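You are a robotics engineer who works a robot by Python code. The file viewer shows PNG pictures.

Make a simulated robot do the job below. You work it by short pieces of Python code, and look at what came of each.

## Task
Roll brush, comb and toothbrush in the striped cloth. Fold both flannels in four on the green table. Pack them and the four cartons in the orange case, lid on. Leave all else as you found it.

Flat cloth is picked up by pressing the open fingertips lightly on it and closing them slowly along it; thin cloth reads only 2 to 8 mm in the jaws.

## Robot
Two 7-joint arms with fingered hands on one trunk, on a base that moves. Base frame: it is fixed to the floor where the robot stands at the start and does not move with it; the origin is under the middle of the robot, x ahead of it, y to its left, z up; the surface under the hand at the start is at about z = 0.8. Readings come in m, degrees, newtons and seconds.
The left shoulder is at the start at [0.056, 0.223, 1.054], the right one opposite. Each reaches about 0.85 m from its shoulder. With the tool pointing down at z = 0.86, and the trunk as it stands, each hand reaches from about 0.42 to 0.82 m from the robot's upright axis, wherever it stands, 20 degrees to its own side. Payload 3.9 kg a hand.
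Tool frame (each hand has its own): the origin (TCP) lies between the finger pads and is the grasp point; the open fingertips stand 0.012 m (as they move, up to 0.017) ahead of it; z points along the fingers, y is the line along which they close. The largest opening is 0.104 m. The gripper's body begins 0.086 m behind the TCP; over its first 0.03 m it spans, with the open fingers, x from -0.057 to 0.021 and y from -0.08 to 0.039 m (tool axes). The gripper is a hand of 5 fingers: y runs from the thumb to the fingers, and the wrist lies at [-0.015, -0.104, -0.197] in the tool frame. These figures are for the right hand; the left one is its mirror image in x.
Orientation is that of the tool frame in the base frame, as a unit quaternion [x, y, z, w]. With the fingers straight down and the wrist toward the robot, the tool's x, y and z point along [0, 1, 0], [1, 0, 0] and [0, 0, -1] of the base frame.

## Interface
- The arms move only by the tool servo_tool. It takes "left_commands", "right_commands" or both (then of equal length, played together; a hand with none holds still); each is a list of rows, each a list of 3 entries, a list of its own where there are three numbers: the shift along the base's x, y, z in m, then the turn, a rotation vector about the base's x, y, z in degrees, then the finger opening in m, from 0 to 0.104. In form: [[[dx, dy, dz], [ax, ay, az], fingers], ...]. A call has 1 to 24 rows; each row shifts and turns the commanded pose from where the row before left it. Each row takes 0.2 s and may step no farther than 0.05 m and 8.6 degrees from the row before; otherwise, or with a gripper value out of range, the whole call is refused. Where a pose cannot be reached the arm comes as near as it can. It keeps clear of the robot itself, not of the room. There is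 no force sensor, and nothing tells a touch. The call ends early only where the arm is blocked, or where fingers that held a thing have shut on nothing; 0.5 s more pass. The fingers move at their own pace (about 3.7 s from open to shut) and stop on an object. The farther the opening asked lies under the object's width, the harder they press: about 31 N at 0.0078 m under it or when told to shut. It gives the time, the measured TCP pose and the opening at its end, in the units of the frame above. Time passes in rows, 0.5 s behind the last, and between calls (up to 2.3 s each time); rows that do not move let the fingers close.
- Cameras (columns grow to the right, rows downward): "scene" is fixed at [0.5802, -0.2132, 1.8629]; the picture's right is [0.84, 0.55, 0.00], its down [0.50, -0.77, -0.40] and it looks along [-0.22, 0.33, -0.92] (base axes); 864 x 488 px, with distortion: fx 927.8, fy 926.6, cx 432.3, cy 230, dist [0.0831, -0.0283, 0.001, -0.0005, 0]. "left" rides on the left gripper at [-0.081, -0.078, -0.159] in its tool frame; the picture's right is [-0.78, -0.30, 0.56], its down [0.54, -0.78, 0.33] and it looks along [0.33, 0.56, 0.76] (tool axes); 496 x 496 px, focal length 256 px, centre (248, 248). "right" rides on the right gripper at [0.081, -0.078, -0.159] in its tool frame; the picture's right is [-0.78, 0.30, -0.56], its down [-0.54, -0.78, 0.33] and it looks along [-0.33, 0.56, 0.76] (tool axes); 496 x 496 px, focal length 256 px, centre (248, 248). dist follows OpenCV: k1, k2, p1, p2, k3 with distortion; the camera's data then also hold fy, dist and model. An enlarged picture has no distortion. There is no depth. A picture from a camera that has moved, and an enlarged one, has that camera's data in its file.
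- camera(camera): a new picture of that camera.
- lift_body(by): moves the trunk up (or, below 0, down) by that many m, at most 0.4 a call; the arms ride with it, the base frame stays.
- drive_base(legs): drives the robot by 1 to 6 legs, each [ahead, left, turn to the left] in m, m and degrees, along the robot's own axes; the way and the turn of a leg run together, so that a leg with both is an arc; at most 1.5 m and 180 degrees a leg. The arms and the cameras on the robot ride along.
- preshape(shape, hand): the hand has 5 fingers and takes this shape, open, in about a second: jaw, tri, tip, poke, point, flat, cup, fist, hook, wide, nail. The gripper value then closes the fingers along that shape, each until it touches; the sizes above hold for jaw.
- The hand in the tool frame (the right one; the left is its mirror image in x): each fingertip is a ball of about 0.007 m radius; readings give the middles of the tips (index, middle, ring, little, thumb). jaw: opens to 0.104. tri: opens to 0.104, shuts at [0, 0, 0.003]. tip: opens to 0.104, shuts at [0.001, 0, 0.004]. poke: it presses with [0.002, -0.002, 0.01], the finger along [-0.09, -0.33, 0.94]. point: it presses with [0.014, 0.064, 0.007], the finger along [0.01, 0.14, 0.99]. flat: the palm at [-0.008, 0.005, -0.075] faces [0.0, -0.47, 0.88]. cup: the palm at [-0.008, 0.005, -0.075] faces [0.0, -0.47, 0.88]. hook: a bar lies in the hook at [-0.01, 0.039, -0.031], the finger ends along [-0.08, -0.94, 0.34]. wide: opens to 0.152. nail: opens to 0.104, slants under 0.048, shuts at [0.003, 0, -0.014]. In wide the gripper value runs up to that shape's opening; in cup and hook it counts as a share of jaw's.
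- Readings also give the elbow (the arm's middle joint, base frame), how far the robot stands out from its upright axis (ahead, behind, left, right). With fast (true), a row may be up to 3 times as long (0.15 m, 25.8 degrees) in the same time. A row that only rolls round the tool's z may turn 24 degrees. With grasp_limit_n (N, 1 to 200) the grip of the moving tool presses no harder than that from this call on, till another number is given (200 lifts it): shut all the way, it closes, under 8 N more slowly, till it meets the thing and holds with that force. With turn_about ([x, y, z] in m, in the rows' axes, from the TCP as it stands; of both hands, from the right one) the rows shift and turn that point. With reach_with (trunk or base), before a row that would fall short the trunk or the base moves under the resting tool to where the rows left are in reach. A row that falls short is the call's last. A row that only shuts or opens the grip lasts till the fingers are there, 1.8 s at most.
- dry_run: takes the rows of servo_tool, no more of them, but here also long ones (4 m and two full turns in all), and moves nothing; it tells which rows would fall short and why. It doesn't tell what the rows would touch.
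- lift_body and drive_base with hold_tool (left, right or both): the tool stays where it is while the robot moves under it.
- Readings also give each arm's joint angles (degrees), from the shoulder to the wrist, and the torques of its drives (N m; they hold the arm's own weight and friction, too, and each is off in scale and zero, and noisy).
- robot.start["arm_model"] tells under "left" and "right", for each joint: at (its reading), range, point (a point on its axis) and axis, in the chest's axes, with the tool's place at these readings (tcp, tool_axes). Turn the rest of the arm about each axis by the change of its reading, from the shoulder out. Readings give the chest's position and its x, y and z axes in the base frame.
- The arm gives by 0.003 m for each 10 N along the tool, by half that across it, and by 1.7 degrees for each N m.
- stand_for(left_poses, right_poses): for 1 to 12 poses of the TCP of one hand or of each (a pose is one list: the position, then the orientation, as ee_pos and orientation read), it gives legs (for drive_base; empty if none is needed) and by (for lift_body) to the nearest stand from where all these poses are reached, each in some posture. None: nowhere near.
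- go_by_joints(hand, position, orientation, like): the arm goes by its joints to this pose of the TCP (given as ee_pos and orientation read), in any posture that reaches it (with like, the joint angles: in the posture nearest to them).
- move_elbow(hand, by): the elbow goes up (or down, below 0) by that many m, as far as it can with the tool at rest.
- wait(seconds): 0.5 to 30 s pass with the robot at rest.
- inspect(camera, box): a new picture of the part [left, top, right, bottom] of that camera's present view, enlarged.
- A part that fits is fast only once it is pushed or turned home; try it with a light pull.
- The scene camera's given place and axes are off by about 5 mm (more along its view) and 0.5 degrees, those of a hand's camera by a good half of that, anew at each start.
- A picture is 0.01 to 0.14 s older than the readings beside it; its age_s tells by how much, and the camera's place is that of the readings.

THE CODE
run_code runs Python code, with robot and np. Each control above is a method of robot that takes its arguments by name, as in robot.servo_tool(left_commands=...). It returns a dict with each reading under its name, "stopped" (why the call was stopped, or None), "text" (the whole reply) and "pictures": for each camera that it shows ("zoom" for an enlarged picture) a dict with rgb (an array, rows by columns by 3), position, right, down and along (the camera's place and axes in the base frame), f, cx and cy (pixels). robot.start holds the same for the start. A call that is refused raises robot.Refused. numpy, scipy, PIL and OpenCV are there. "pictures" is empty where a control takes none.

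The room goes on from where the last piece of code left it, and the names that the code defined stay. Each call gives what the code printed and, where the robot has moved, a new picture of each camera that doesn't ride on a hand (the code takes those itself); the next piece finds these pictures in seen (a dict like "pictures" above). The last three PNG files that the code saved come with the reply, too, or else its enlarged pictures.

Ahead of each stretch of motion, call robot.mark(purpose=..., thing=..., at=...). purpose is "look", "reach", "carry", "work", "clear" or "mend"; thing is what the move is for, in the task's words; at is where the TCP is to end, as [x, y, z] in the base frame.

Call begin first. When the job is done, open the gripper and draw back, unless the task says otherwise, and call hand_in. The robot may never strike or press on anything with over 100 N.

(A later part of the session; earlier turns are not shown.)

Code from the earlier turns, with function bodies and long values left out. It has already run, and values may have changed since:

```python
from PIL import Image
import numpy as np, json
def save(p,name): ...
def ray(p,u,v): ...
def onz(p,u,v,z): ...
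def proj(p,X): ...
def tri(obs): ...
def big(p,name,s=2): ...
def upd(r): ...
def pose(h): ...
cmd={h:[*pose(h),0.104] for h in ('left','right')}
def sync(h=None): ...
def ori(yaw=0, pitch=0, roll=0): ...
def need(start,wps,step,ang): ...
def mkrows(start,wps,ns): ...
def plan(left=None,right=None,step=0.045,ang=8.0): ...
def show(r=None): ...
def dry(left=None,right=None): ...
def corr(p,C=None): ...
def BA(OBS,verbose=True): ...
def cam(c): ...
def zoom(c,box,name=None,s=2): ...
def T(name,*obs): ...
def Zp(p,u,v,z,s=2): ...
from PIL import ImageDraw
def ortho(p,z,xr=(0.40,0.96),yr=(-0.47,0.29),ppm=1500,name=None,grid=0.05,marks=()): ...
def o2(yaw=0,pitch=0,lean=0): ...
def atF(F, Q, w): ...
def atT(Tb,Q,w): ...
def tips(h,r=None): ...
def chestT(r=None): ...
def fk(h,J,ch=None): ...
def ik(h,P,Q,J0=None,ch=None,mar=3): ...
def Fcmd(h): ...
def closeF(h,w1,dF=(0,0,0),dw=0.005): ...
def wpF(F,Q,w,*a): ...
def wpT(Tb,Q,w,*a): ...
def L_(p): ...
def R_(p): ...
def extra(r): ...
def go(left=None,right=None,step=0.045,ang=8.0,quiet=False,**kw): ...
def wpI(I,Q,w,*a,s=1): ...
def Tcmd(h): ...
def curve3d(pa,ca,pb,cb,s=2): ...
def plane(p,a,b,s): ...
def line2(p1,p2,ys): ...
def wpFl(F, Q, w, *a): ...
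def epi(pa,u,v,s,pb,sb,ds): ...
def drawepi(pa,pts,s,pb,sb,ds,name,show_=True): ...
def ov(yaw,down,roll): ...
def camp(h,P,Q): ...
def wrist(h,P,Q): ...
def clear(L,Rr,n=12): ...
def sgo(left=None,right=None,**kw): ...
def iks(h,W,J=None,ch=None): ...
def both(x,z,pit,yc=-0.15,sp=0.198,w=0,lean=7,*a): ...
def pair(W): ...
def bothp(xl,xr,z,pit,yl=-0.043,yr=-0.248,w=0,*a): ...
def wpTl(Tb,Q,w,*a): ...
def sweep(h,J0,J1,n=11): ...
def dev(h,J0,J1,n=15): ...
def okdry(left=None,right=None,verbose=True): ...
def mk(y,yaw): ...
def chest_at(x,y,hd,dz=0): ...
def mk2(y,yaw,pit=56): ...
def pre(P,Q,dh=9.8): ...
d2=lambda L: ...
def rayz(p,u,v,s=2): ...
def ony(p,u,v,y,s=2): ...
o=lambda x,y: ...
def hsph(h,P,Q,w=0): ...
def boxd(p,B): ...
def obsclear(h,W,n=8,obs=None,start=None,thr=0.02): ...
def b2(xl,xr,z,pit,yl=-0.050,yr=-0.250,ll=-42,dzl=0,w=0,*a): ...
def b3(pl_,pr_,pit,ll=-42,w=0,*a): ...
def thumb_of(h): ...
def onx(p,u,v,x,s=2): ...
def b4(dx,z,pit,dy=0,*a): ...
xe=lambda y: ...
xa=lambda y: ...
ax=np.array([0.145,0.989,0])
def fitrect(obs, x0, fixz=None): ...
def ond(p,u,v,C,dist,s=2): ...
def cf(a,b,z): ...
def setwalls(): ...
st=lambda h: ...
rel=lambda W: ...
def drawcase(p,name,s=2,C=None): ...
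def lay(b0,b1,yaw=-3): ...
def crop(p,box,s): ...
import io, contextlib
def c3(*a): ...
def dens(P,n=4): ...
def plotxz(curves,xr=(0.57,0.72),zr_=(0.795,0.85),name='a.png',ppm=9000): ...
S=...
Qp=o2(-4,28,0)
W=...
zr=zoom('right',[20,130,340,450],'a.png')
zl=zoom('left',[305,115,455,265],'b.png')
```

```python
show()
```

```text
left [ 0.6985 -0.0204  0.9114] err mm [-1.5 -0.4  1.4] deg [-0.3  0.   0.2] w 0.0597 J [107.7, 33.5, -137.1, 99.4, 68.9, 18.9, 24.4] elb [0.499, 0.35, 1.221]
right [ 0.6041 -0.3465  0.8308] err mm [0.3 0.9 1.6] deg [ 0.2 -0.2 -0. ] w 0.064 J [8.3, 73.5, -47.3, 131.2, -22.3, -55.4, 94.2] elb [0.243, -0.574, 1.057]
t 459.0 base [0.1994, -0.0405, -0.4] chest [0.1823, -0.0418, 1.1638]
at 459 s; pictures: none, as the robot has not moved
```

```python
ps=cam('scene'); big(ps,'s.png',1.5)
pr=cam('right'); big(pr,'r.png',2)
zl=zoom('left',[305,115,455,265],'zl.png')
```

```text
at 459 s; pictures: s.png, r.png, zl.png
```

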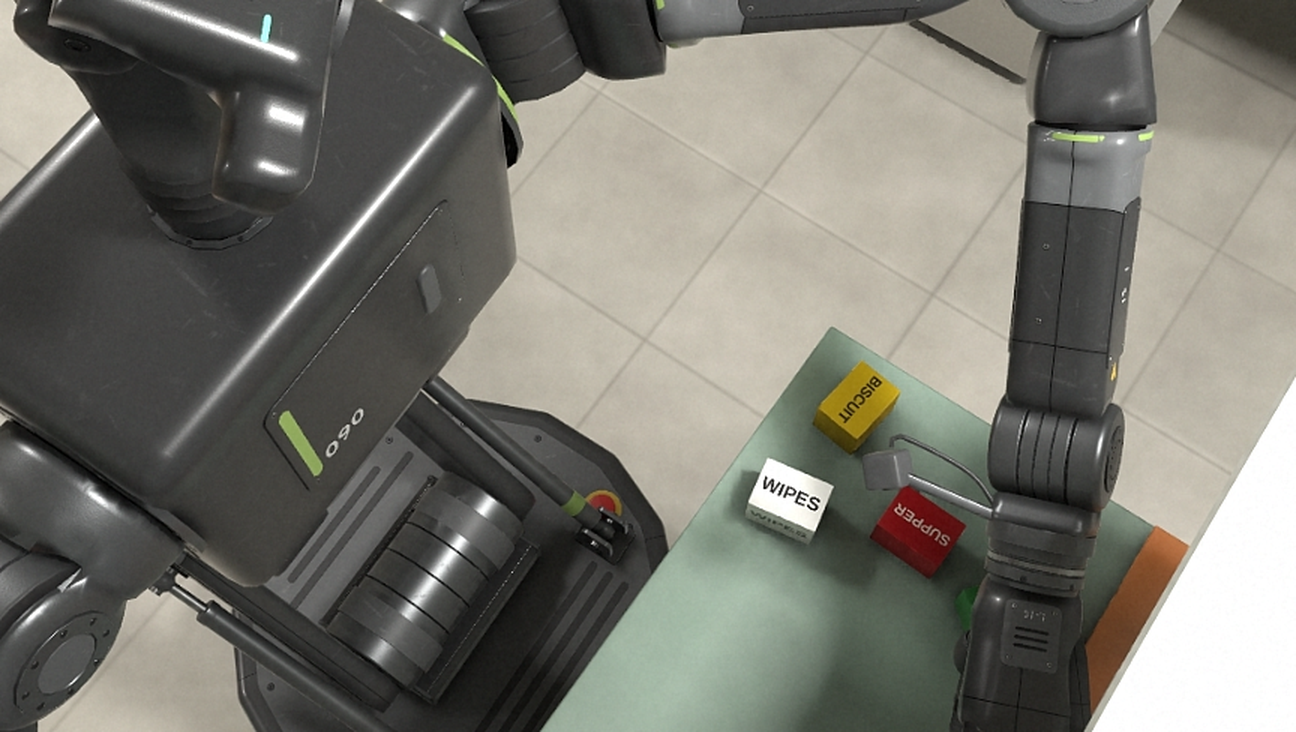

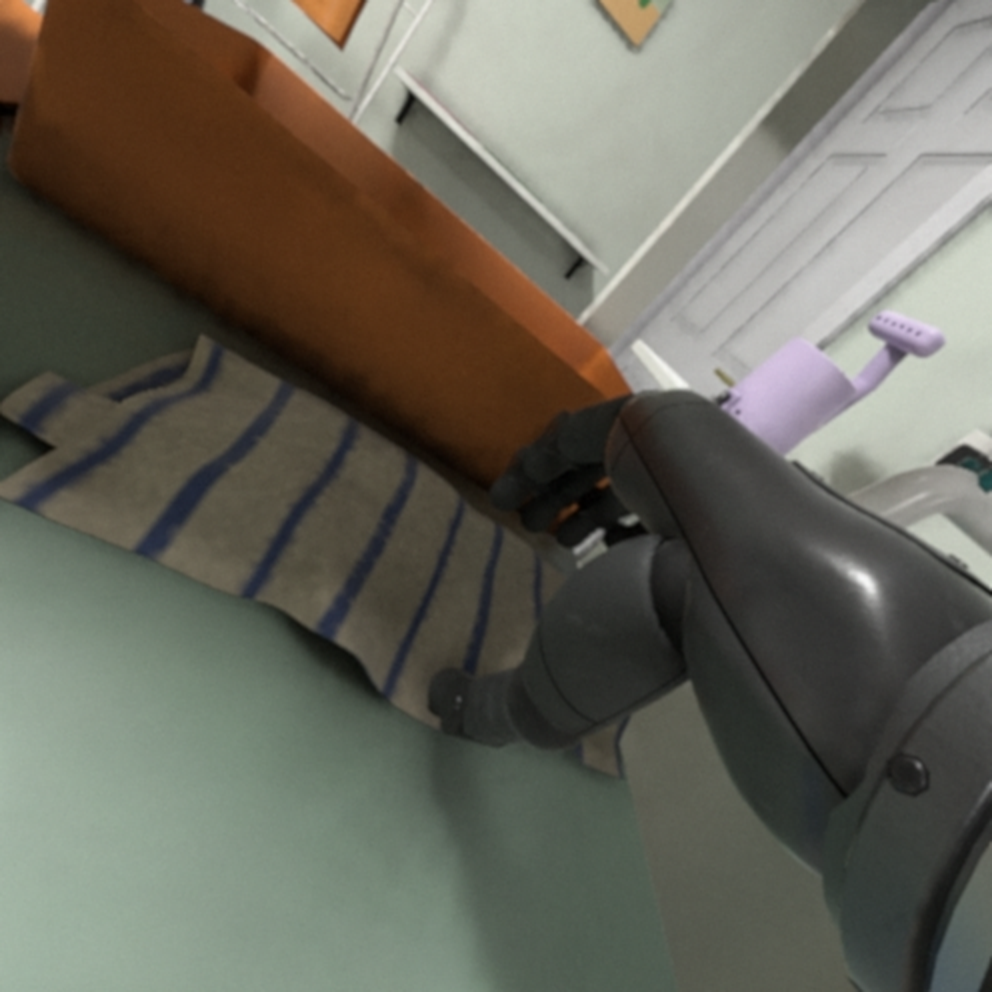

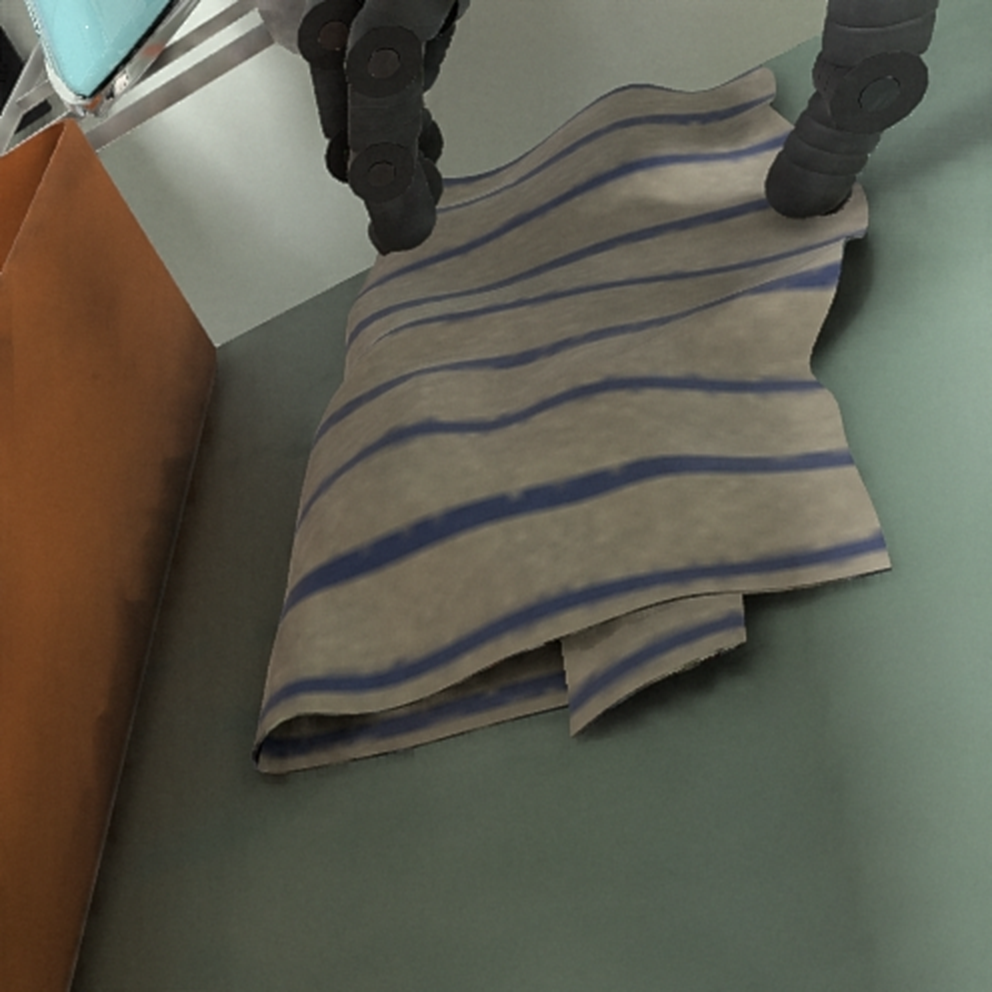

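```python
zr=zoom('right',[0,130,290,420],'zr.png')
for nm,u,v,z in [('near fold inner',745,638,0.803),('flap edge',575,735,0.812),('far fold bottom',262,770,0.801),('far fold top',275,718,0.812),('free corner',890,568,0.801),('free mid',815,375,0.801),('far face stripe2',288,610,0.805),('far s3',298,530,0.805),('far s4',318,440,0.805),('far s5',345,355,0.805),('far s6',356,310,0.805)]:
    print(nm,Zp(zl,u,v,z))
I=ortho(zl,0.815,xr=(0.54,0.74),yr=(-0.47,-0.17),ppm=3000,name='o.png',grid=0.02)
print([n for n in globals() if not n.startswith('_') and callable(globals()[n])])
```

```text
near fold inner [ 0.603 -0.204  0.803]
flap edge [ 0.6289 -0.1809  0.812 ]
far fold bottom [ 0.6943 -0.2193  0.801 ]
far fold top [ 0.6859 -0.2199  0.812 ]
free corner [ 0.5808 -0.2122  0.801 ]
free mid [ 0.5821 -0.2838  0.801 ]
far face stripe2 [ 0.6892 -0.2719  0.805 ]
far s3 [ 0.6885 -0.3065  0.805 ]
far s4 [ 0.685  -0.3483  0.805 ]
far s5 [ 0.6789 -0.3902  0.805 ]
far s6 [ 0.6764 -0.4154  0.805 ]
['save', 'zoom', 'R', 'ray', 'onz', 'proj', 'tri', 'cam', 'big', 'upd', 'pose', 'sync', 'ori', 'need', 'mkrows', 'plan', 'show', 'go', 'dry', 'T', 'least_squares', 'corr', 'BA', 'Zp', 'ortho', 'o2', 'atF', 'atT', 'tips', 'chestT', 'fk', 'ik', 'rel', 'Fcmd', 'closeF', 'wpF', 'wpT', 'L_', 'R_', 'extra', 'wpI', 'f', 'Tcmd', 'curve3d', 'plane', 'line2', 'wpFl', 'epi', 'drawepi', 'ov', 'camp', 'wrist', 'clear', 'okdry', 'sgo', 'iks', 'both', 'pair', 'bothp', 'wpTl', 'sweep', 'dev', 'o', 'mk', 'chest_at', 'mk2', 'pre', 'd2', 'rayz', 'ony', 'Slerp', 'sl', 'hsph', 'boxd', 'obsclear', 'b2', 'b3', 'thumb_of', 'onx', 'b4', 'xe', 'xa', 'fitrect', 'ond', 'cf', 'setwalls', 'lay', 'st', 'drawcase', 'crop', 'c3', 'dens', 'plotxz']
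at 459 s; pictures: zr.png, o.png
```

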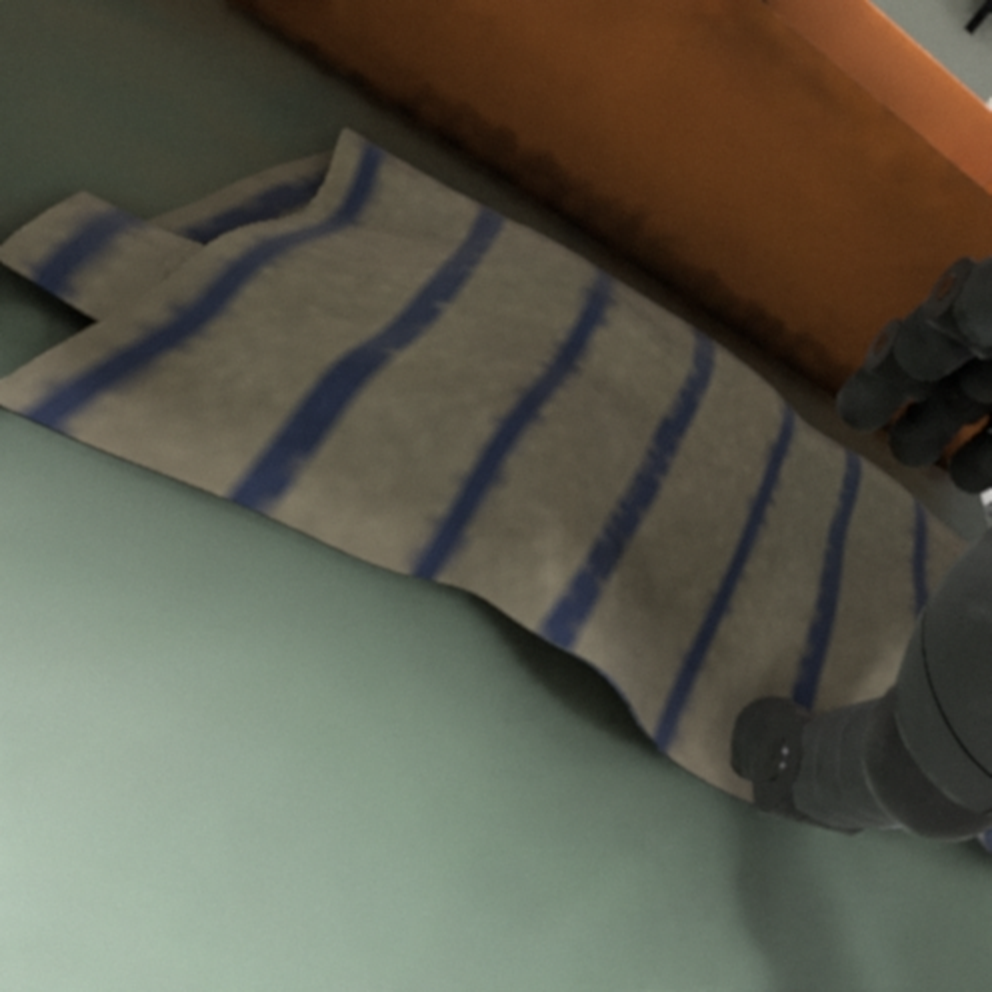

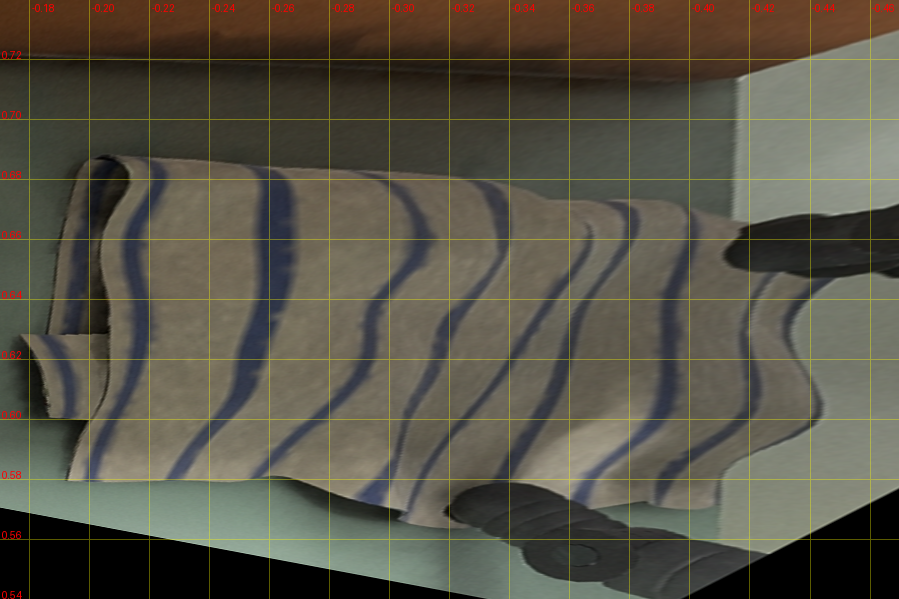

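```python
L2=[(848,458),(770,463),(690,464),(640,470),(580,487),(515,503),(450,523),(390,547),(330,572),(300,592),(288,610)]
R2=[(247,500),(275,460),(310,410),(340,375),(380,345),(420,310),(455,270),(480,235),(492,212)]
L3=[(820,386),(750,384),(690,383),(635,382),(590,392),(545,412),(500,425),(460,428),(425,430),(390,442),(350,465),(315,497),(298,530)]
R3=[(424,572),(450,530),(480,480),(510,430),(545,390),(575,350),(595,310),(603,278)]
L4=[(838,275),(770,287),(700,307),(640,328),(580,345),(530,360),(480,366),(430,369),(395,380),(350,407),(318,440)]
R4=[(558,637),(585,590),(615,540),(645,485),(675,425),(698,380),(706,340)]
L1=[(883,540),(800,555),(720,570),(650,578),(590,595),(530,620),(470,650),(420,672),(370,683),(320,687),(285,693),(265,720)]
R1=[(40,420),(100,375),(180,322),(240,270),(290,235),(340,220),(362,190),(374,150)]
cs={}
for k,a,b in [('s1',L1,R1),('s2',L2,R2),('s3',L3,R3),('s4',L4,R4)]:
    cs[k]=c3(zl,dens(a,2),zr,b)
plotxz(cs,xr=(0.56,0.71))
print({k:np.round(v[::4],3).tolist() for k,v in cs.items()})
```

```text
{'s1': [[0.58, -0.217, 0.804], [0.604, -0.22, 0.808], [0.624, -0.222, 0.812], [0.647, -0.223, 0.808], [0.667, -0.225, 0.809], [0.681, -0.221, 0.815]], 's2': [[0.581, -0.245, 0.804], [0.603, -0.246, 0.815], [0.622, -0.249, 0.818], [0.645, -0.251, 0.821], [0.67, -0.251, 0.822], [0.682, -0.25, 0.817]], 's3': [[0.582, -0.275, 0.804], [0.6, -0.275, 0.816], [0.616, -0.278, 0.822], [0.634, -0.28, 0.822], [0.647, -0.28, 0.829], [0.663, -0.28, 0.828], [0.681, -0.282, 0.818]], 's4': [[0.573, -0.298, 0.812], [0.596, -0.303, 0.816], [0.618, -0.306, 0.818], [0.637, -0.309, 0.823], [0.653, -0.308, 0.829], [0.675, -0.313, 0.821]]}
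at 459 s; pictures: a.png
```

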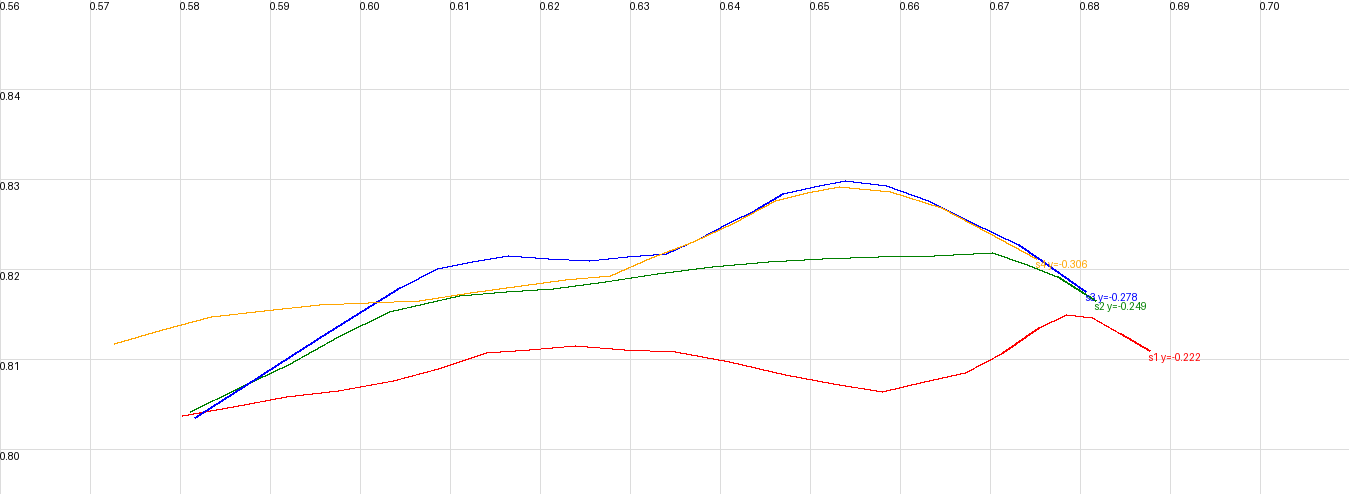

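```python
print(cmd['right'][0],cmd['right'][2], tips('right'))
ch=chest_at(0.11,-0.0405,-0.4)
Q28=o2(-3,28,0)
W=[wpT((0.590,-0.275,0.830),Q28,0.066),wpT((0.590,-0.275,0.8085),Q28,0.066),wpT((0.545,-0.275,0.8085),Q28,0.066),
   ((0.63,-0.29,0.85),o2(-2,0.7,0),0.085),((0.63,-0.29,0.811),o2(-2,0.7,0),0.085),((0.55,-0.29,0.811),o2(-2,0.7,0),0.05),((0.46,-0.29,0.811),o2(-2,0.7,0),0.05),((0.46,-0.29,0.805),o2(-2,10,0),0.05),((0.47,-0.29,0.9),o2(-2,10,0),0.05),((0.55,-0.27,0.97),o2(-2,20,0),0.05)]
iks('right',W,None,ch)
obsclear('right',W,thr=0.03)
# left camera after the drive
pl=cam('left'); q=dict(corr(pl)); q['position']=np.array(q['position'])+[-0.09,0,0]
print(q['position'],proj(q,np.array([[0.43,-0.29,0.8],[0.46,-0.21,0.8],[0.6,-0.29,0.8]])))
big(pl,'l.png')
```

```text
[ 0.6038 -0.3474  0.8292] 0.066 [[ 0.6415 -0.3434  0.847 ]
 [ 0.6406 -0.3596  0.8467]
 [ 0.6377 -0.3765  0.8487]
 [ 0.6336 -0.3921  0.8623]
 [ 0.5698 -0.3439  0.81  ]]
right [ 0.624 -0.277  0.851] [ 32.  52. -53. 118.  -6. -60.  72.] 0.0 0.0 elb [ 0.24 -0.51  0.98] wr [ 0.44 -0.28  0.98]
right [ 0.624 -0.277  0.83 ] [ 30.  51. -53. 115. -10. -58.  74.] 0.0 0.0 elb [ 0.24 -0.51  0.97] wr [ 0.44 -0.28  0.96]
right [ 0.579 -0.277  0.83 ] [ 24.  55. -53. 123. -14. -62.  78.] 0.0 0.0 elb [ 0.21 -0.53  0.98] wr [ 0.39 -0.28  0.96]
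right [ 0.63 -0.29  0.85] [ 46.  48. -49. 106.  35. -74.  48.] 0.0 0.0 elb [ 0.3 -0.5  1. ] wr [ 0.52 -0.3   1.05]
right [ 0.63  -0.29   0.811] [ 42.  47. -51. 103.  31. -69.  49.] 0.0 0.0 elb [ 0.29 -0.49  0.99] wr [ 0.52 -0.3   1.01]
right [ 0.55  -0.29   0.811] [ 34.  56. -50. 120.  27. -72.  58.] 0.0 0.0 elb [ 0.24 -0.53  1.  ] wr [ 0.44 -0.3   1.01]
right [ 0.46  -0.29   0.811] [ 23.  66. -51. 136.  19. -73.  69.] 0.0 0.0 elb [ 0.19 -0.56  1.03] wr [ 0.35 -0.3   1.01]
right [ 0.46  -0.29   0.805] [ 16.  67. -52. 138.   1. -68.  76.] 0.0 0.0 elb [ 0.17 -0.56  1.02] wr [ 0.32 -0.3   0.98]
right [ 0.47 -0.29  0.9 ] [ 30.  68. -42. 141.  30. -77.  65.] 16.5 4.5 elb [ 0.2  -0.57  1.05] wr [ 0.36 -0.31  1.08]
right [ 0.55 -0.27  0.97] [ 41.  58. -42. 139.  22. -84.  63.] 0.0 0.0 elb [ 0.26 -0.54  1.03] wr [ 0.38 -0.28  1.12]
right {'table': (-0.0019, 't_t', np.float64(8.0)), 'nearwall': (0.0272, 'idx', np.float64(5.0))}
[0.4773 0.0861 1.0119] [[488.275  144.2075]
 [475.0746 190.4914]
 [350.1509 203.404 ]]
at 459 s; pictures: l.png
```

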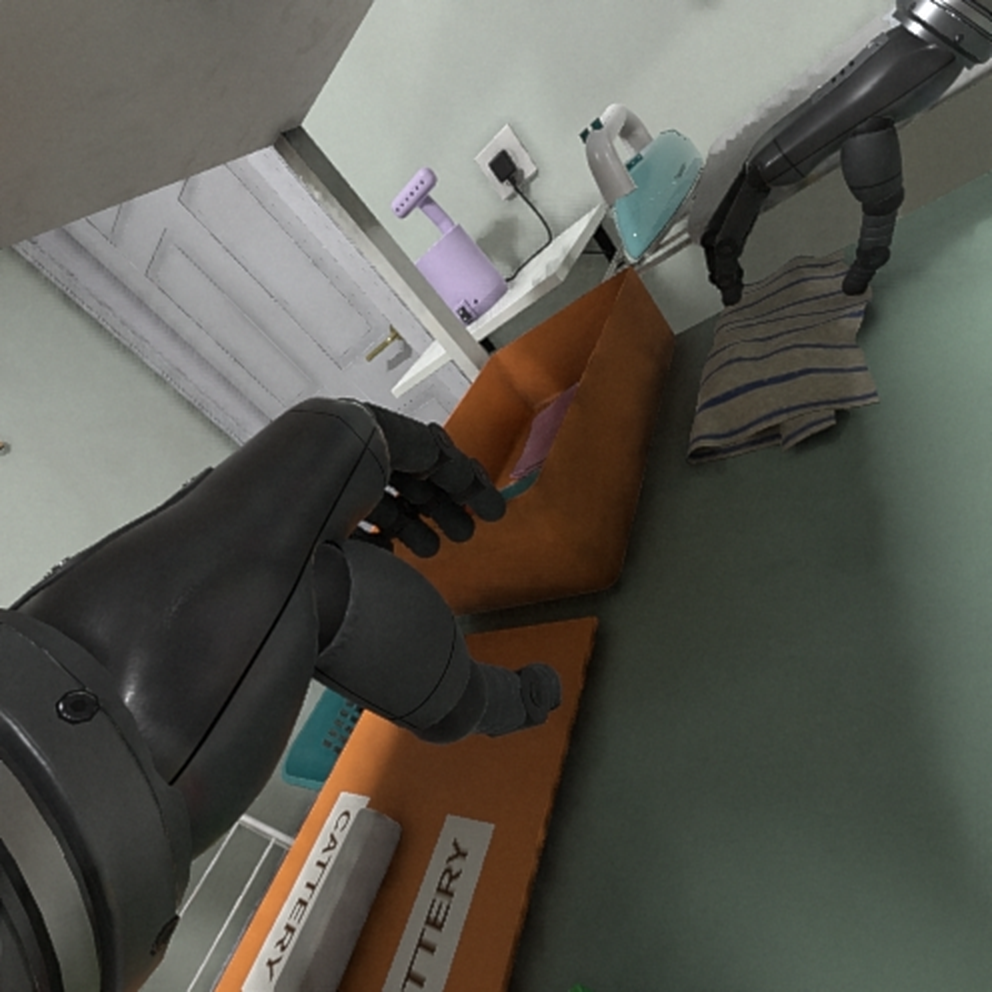

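```python
Q28=o2(-3,28,0)
P0,Q0,w0=cmd['right']
W=[(P0+[0,0,0.02],Q0,0.066,0.02),wpT((0.590,-0.272,0.832),Q28,0.066)]
robot.mark(purpose='reach',thing='striped cloth roll',at=[float(x) for x in W[-1][0]])
sgo(right=W)
r=upd(robot.drive_base(legs=[[-0.12,0,0]],hold_tool='right')); print(r['stopped'],extra(r))
sync(); cmd['right'][2]=0.066; show(); print(tips('right'))
pl=cam('left'); big(pl,'l.png'); zr=zoom('right',[0,130,290,420],'zr.png')
```

```text
left [ 0.6986 -0.0205  0.9115] err mm [-1.4 -0.5  1.5] deg [-0.3  0.   0.2] w 0.0597 J [107.7, 33.5, -137.1, 99.4, 68.9, 18.9, 24.4] elb [0.499, 0.35, 1.221]
right [ 0.6233 -0.2737  0.8536] err mm [-0.6  0.1  0.2] deg [-0.2 -0.2 -0.1] w 0.064 J [18.9, 59.0, -51.4, 134.0, -15.8, -67.7, 78.4] elb [0.282, -0.538, 0.991]
t 460.3 base [0.1994, -0.0405, -0.4] chest [0.1825, -0.042, 1.1636]
None []
left [ 0.5807 -0.019   0.9107] err mm [0. 0. 0.] deg [0. 0. 0.] w 0.0597 J [107.8, 33.5, -137.1, 99.5, 68.9, 18.8, 24.4] elb [0.379, 0.351, 1.22]
right [ 0.6262 -0.2729  0.8528] err mm [0. 0. 0.] deg [0. 0. 0.] w 0.064 J [34.0, 48.1, -51.0, 112.6, -4.3, -58.6, 68.5] elb [0.231, -0.498, 0.972]
t 463.5 base [0.0787, -0.042, 0.1] chest [0.065, -0.0411, 1.1631]
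[[ 0.6635 -0.269   0.8689]
 [ 0.6629 -0.2852  0.8687]
 [ 0.6604 -0.3022  0.8708]
 [ 0.6565 -0.3178  0.8845]
 [ 0.5913 -0.2715  0.8319]]
at 464 s; pictures: scene, l.png, zr.png
```

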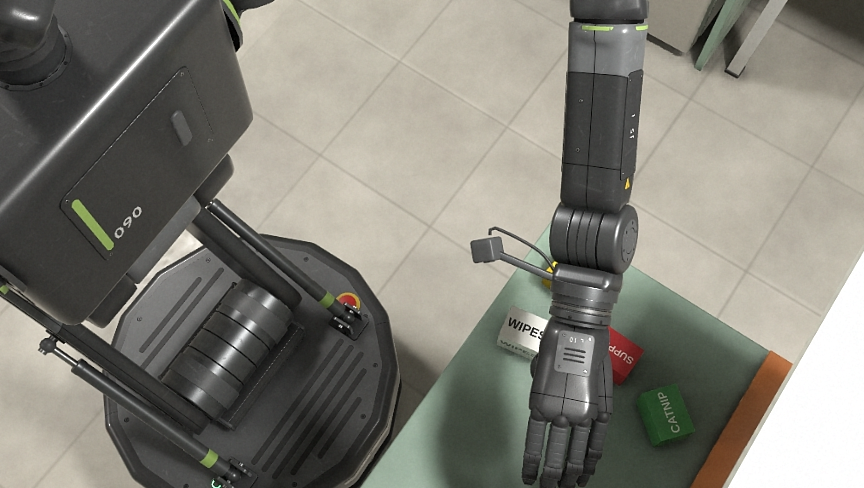

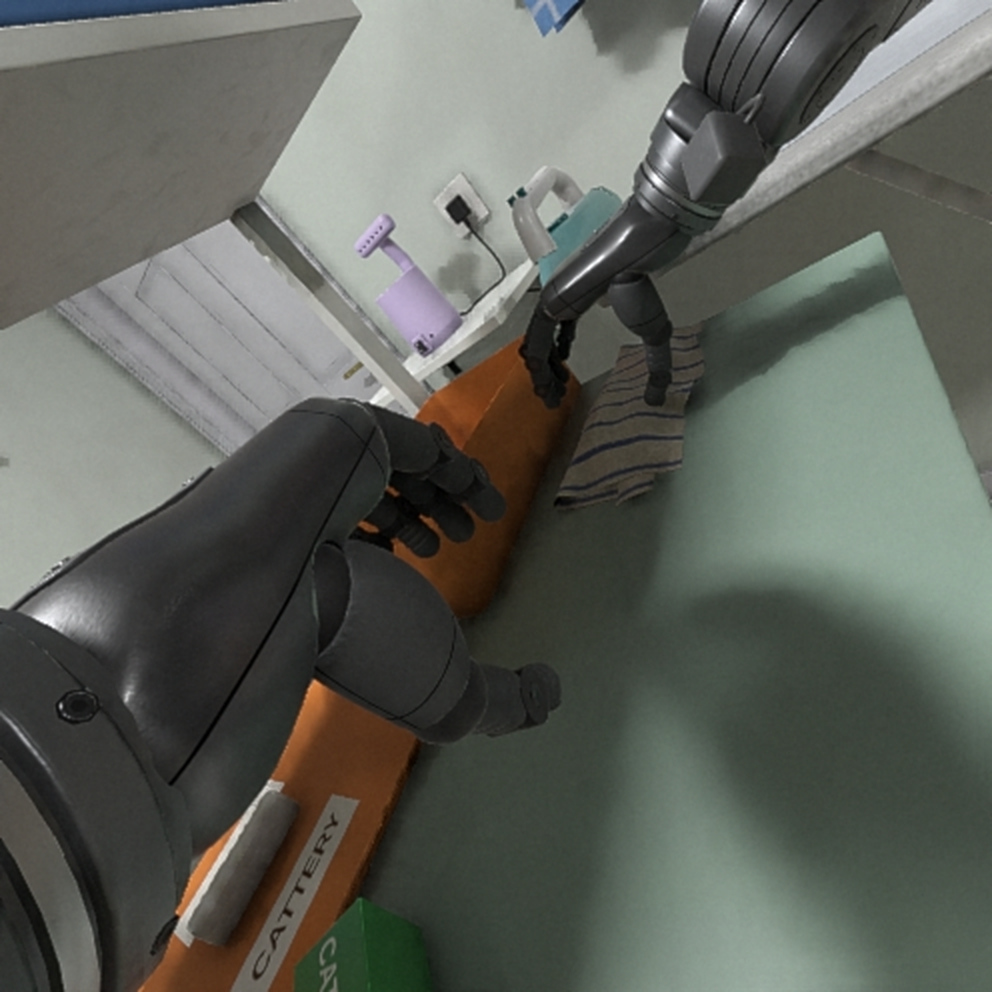

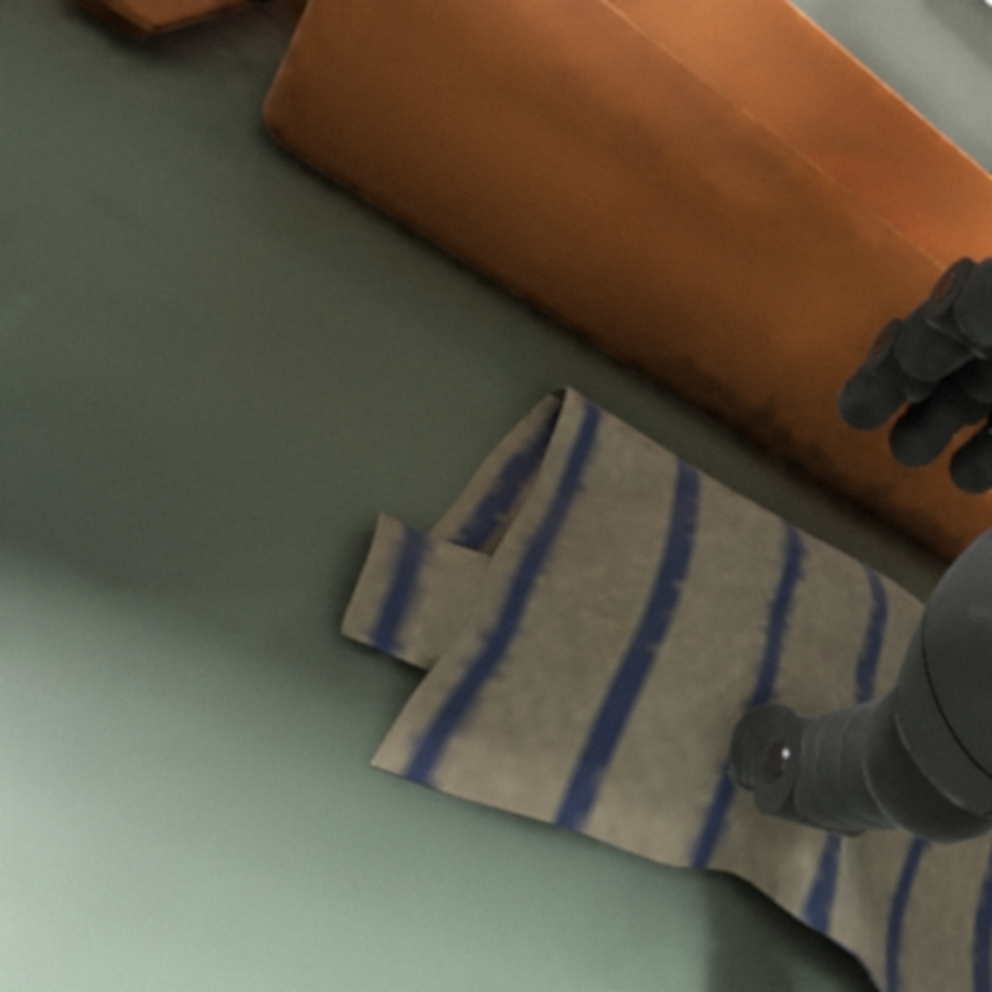

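```python
W=[wpT((0.589,-0.272,0.8085),Q28,0.066,0.012),wpT((0.559,-0.272,0.8085),Q28,0.066,0.01)]
robot.mark(purpose='work',thing='striped cloth roll',at=[float(x) for x in W[-1][0]])
sgo(right=W); print(tips('right')[4])
zl=zoom('left',[260,140,400,280],'zl.png'); zr=zoom('right',[0,130,290,420],'zr.png')
ortho(zl,0.812,xr=(0.52,0.72),yr=(-0.47,-0.17),ppm=3000,name='o.png',grid=0.02);
```

```text
left [ 0.5799 -0.0189  0.9112] err mm [-0.8  0.1  0.5] deg [ 0.  -0.1 -0.1] w 0.0597 J [107.8, 33.5, -137.2, 99.5, 68.9, 18.9, 24.5] elb [0.379, 0.351, 1.221]
right [ 0.5924 -0.2738  0.8321] err mm [-0.5 -0.   2.2] deg [-0.1 -0.1 -0. ] w 0.0663 J [27.3, 50.0, -50.2, 116.5, -9.9, -58.6, 72.1] elb [0.205, -0.505, 0.965]
t 465.0 base [0.0787, -0.042, 0.1] chest [0.064, -0.0409, 1.1631]
[ 0.5589 -0.2723  0.8114]
at 465 s; pictures: scene, zl.png, zr.png, o.png
```

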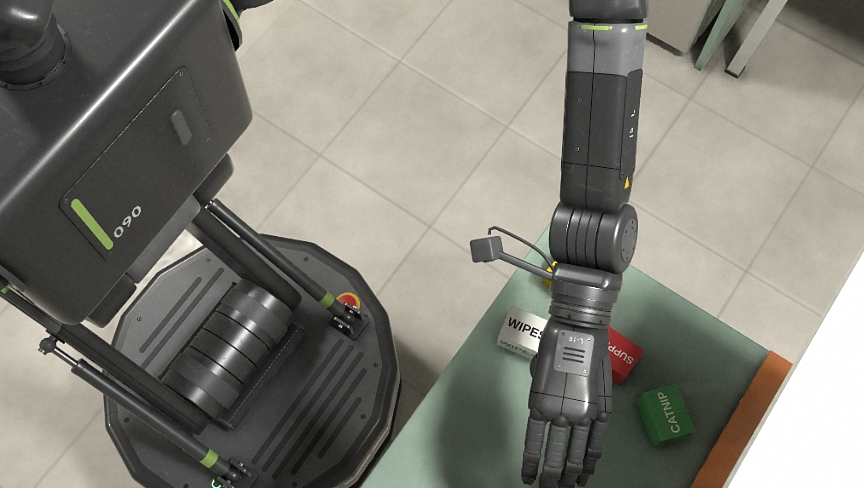

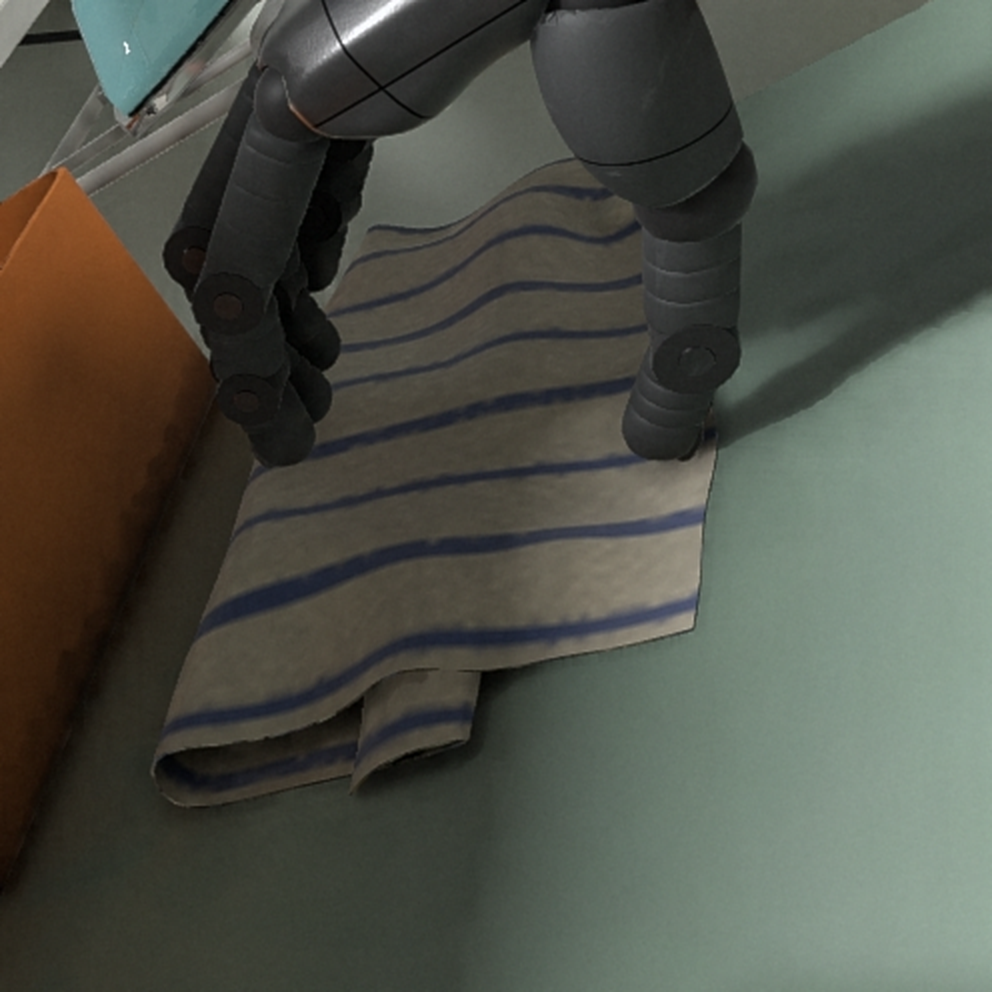

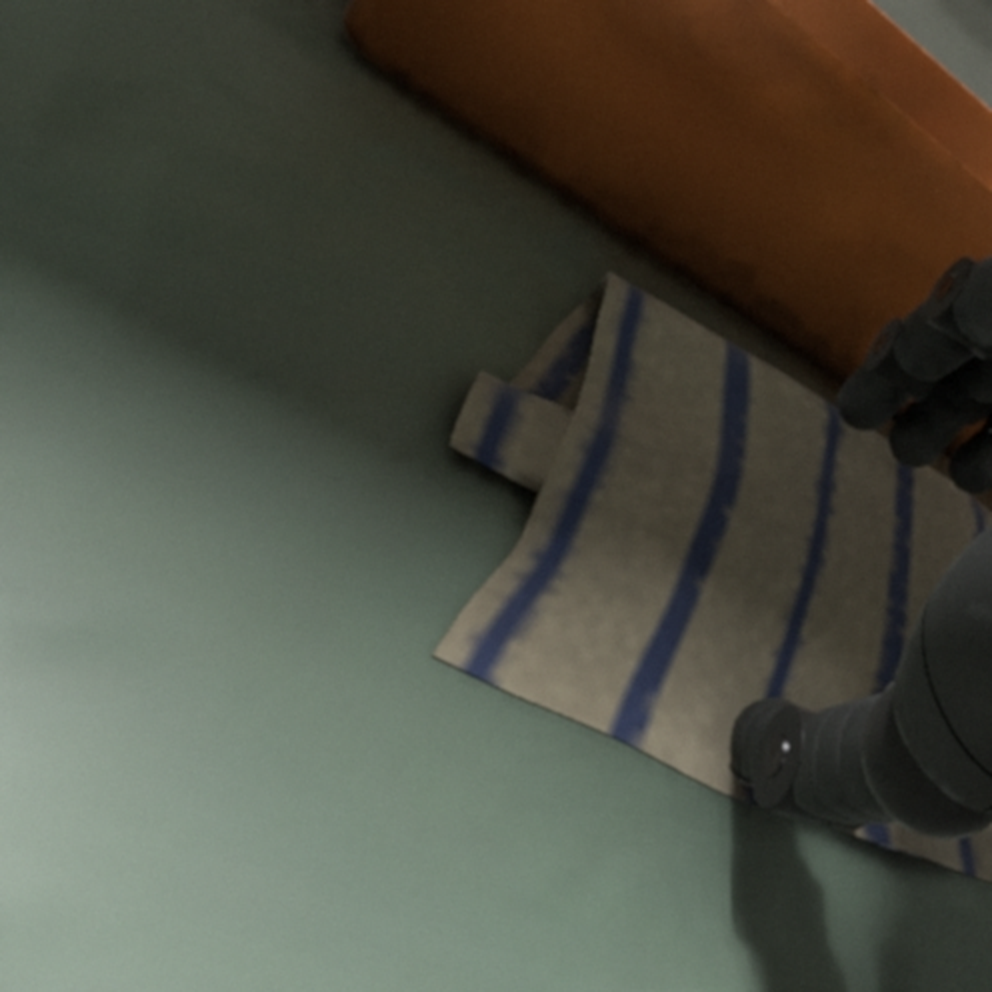

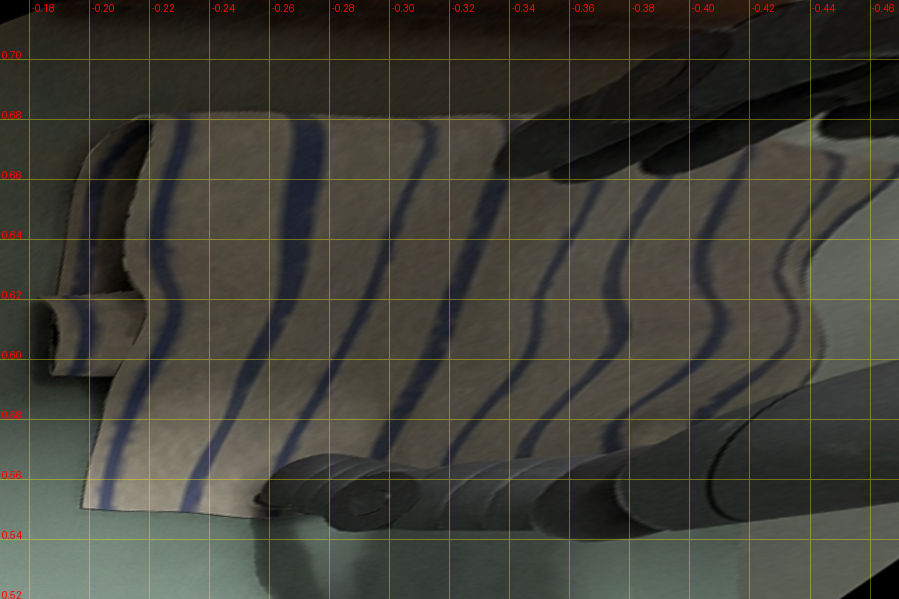

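```python
T('flap corner',(zl,352,793,2),(zr,481,372,2))
T('flap near',(zl,468,740,2),(zr,451,445,2))
T('free corner',(zl,693,629,2),(zr,434,657,2))
T('far fold',(zl,160,752,2),(zr,610,274,2))
L1=[(695,606),(620,622),(550,634),(480,637),(420,642),(380,658),(330,687),(280,706),(230,715),(180,722)]
R1=[(478,675),(500,630),(540,580),(570,510),(598,450),(615,390),(628,330),(636,292)]
L2=[(703,516),(630,528),(560,535),(500,543),(440,546),(390,555),(330,575),(270,598),(220,615)]
R2=[(625,737),(655,680),(680,610),(705,550),(722,490),(733,430),(738,380),(737,348)]
L3=[(625,462),(560,466),(500,474),(440,482),(390,492),(330,505),(280,515),(245,523)]
R3=[(775,695),(790,650),(805,600),(818,540),(826,490),(831,440),(835,410)]
cs={}
for k,a,b in [('s1',L1,R1),('s2',L2,R2),('s3',L3,R3)]:
    cs[k]=c3(zl,dens(a,2),zr,b)
plotxz(cs,xr=(0.54,0.70),ppm=8000)
print(Zp(zl,185,806,0.801),Zp(zl,152,775,0.808))
```

```text
flap corner [ 0.6275 -0.1943  0.803 ] [[1.2, 0.7], [0.9, -0.9]]
flap near [ 0.5995 -0.1962  0.8048] [[1.6, 0.8], [1.2, -1.3]]
free corner [ 0.5548 -0.2105  0.802 ] [[2.3, 0.6], [1.7, -2.2]]
far fold [ 0.67   -0.2091  0.8201] [[1.3, 1.1], [1.0, -1.0]]
[ 0.6786 -0.2141  0.801 ] [ 0.6853 -0.2209  0.808 ]
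at 465 s; pictures: a.png
```

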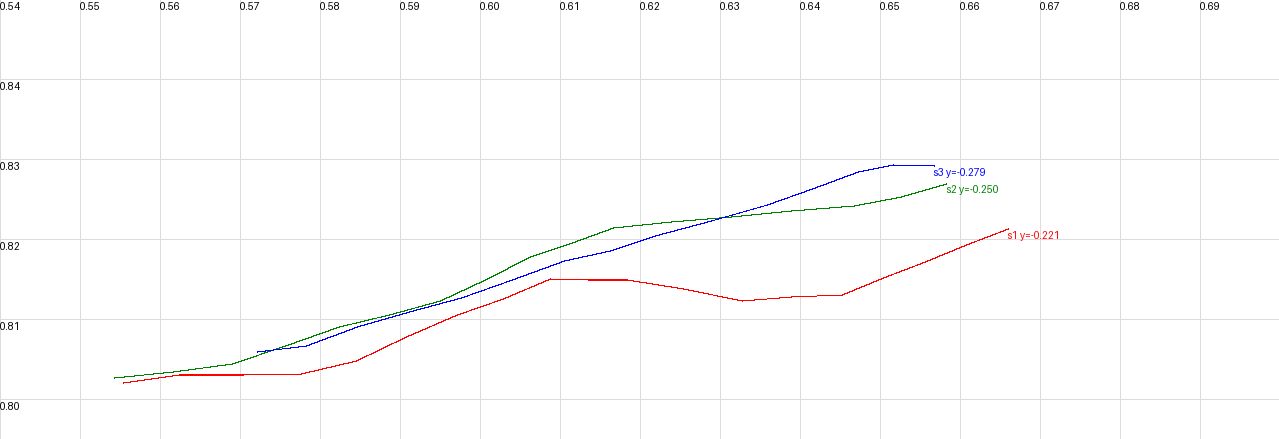

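```python
Qg=o2(-3,0.7,0)
P0,Q0,w0=cmd['right']
W=[(P0+[0,0,0.022],Q0,0.082,0.022),((0.634,-0.288,0.853),o2(-3,4,0),0.082),((0.637,-0.288,0.835),Qg,0.082,0.02),((0.637,-0.288,0.8115),Qg,0.082,0.012)]
obsclear('right',W,thr=0.03)
robot.mark(purpose='reach',thing='striped cloth roll',at=[0.637,-0.288,0.8115])
sgo(right=W); print(tips('right'))
zl=zoom('left',[260,140,400,280],'zl.png'); zr=zoom('right',[60,160,350,450],'zr.png')
```

```text
right {'table': (0.0014, 't_t', np.float64(4.0)), 'nearwall': (0.0209, 'idx', np.float64(4.0))}
left [ 0.5801 -0.0188  0.9112] err mm [-0.6  0.2  0.5] deg [ 0.  -0.1 -0.1] w 0.0597 J [107.7, 33.6, -137.1, 99.6, 69.0, 18.8, 24.2] elb [0.379, 0.351, 1.221]
right [ 0.636  -0.2877  0.8125] err mm [-1.   0.3  1. ] deg [ 0.1 -0.  -0.1] w 0.0828 J [47.2, 43.3, -52.5, 95.7, 32.2, -67.9, 47.2] elb [0.284, -0.478, 0.993]
t 466.9 base [0.0787, -0.042, 0.1] chest [0.0648, -0.041, 1.1637]
[[ 0.6847 -0.2842  0.8089]
 [ 0.6834 -0.3006  0.8091]
 [ 0.6827 -0.3188  0.8131]
 [ 0.6826 -0.3333  0.8275]
 [ 0.5865 -0.2848  0.8091]]
at 467 s; pictures: scene, zl.png, zr.png
```

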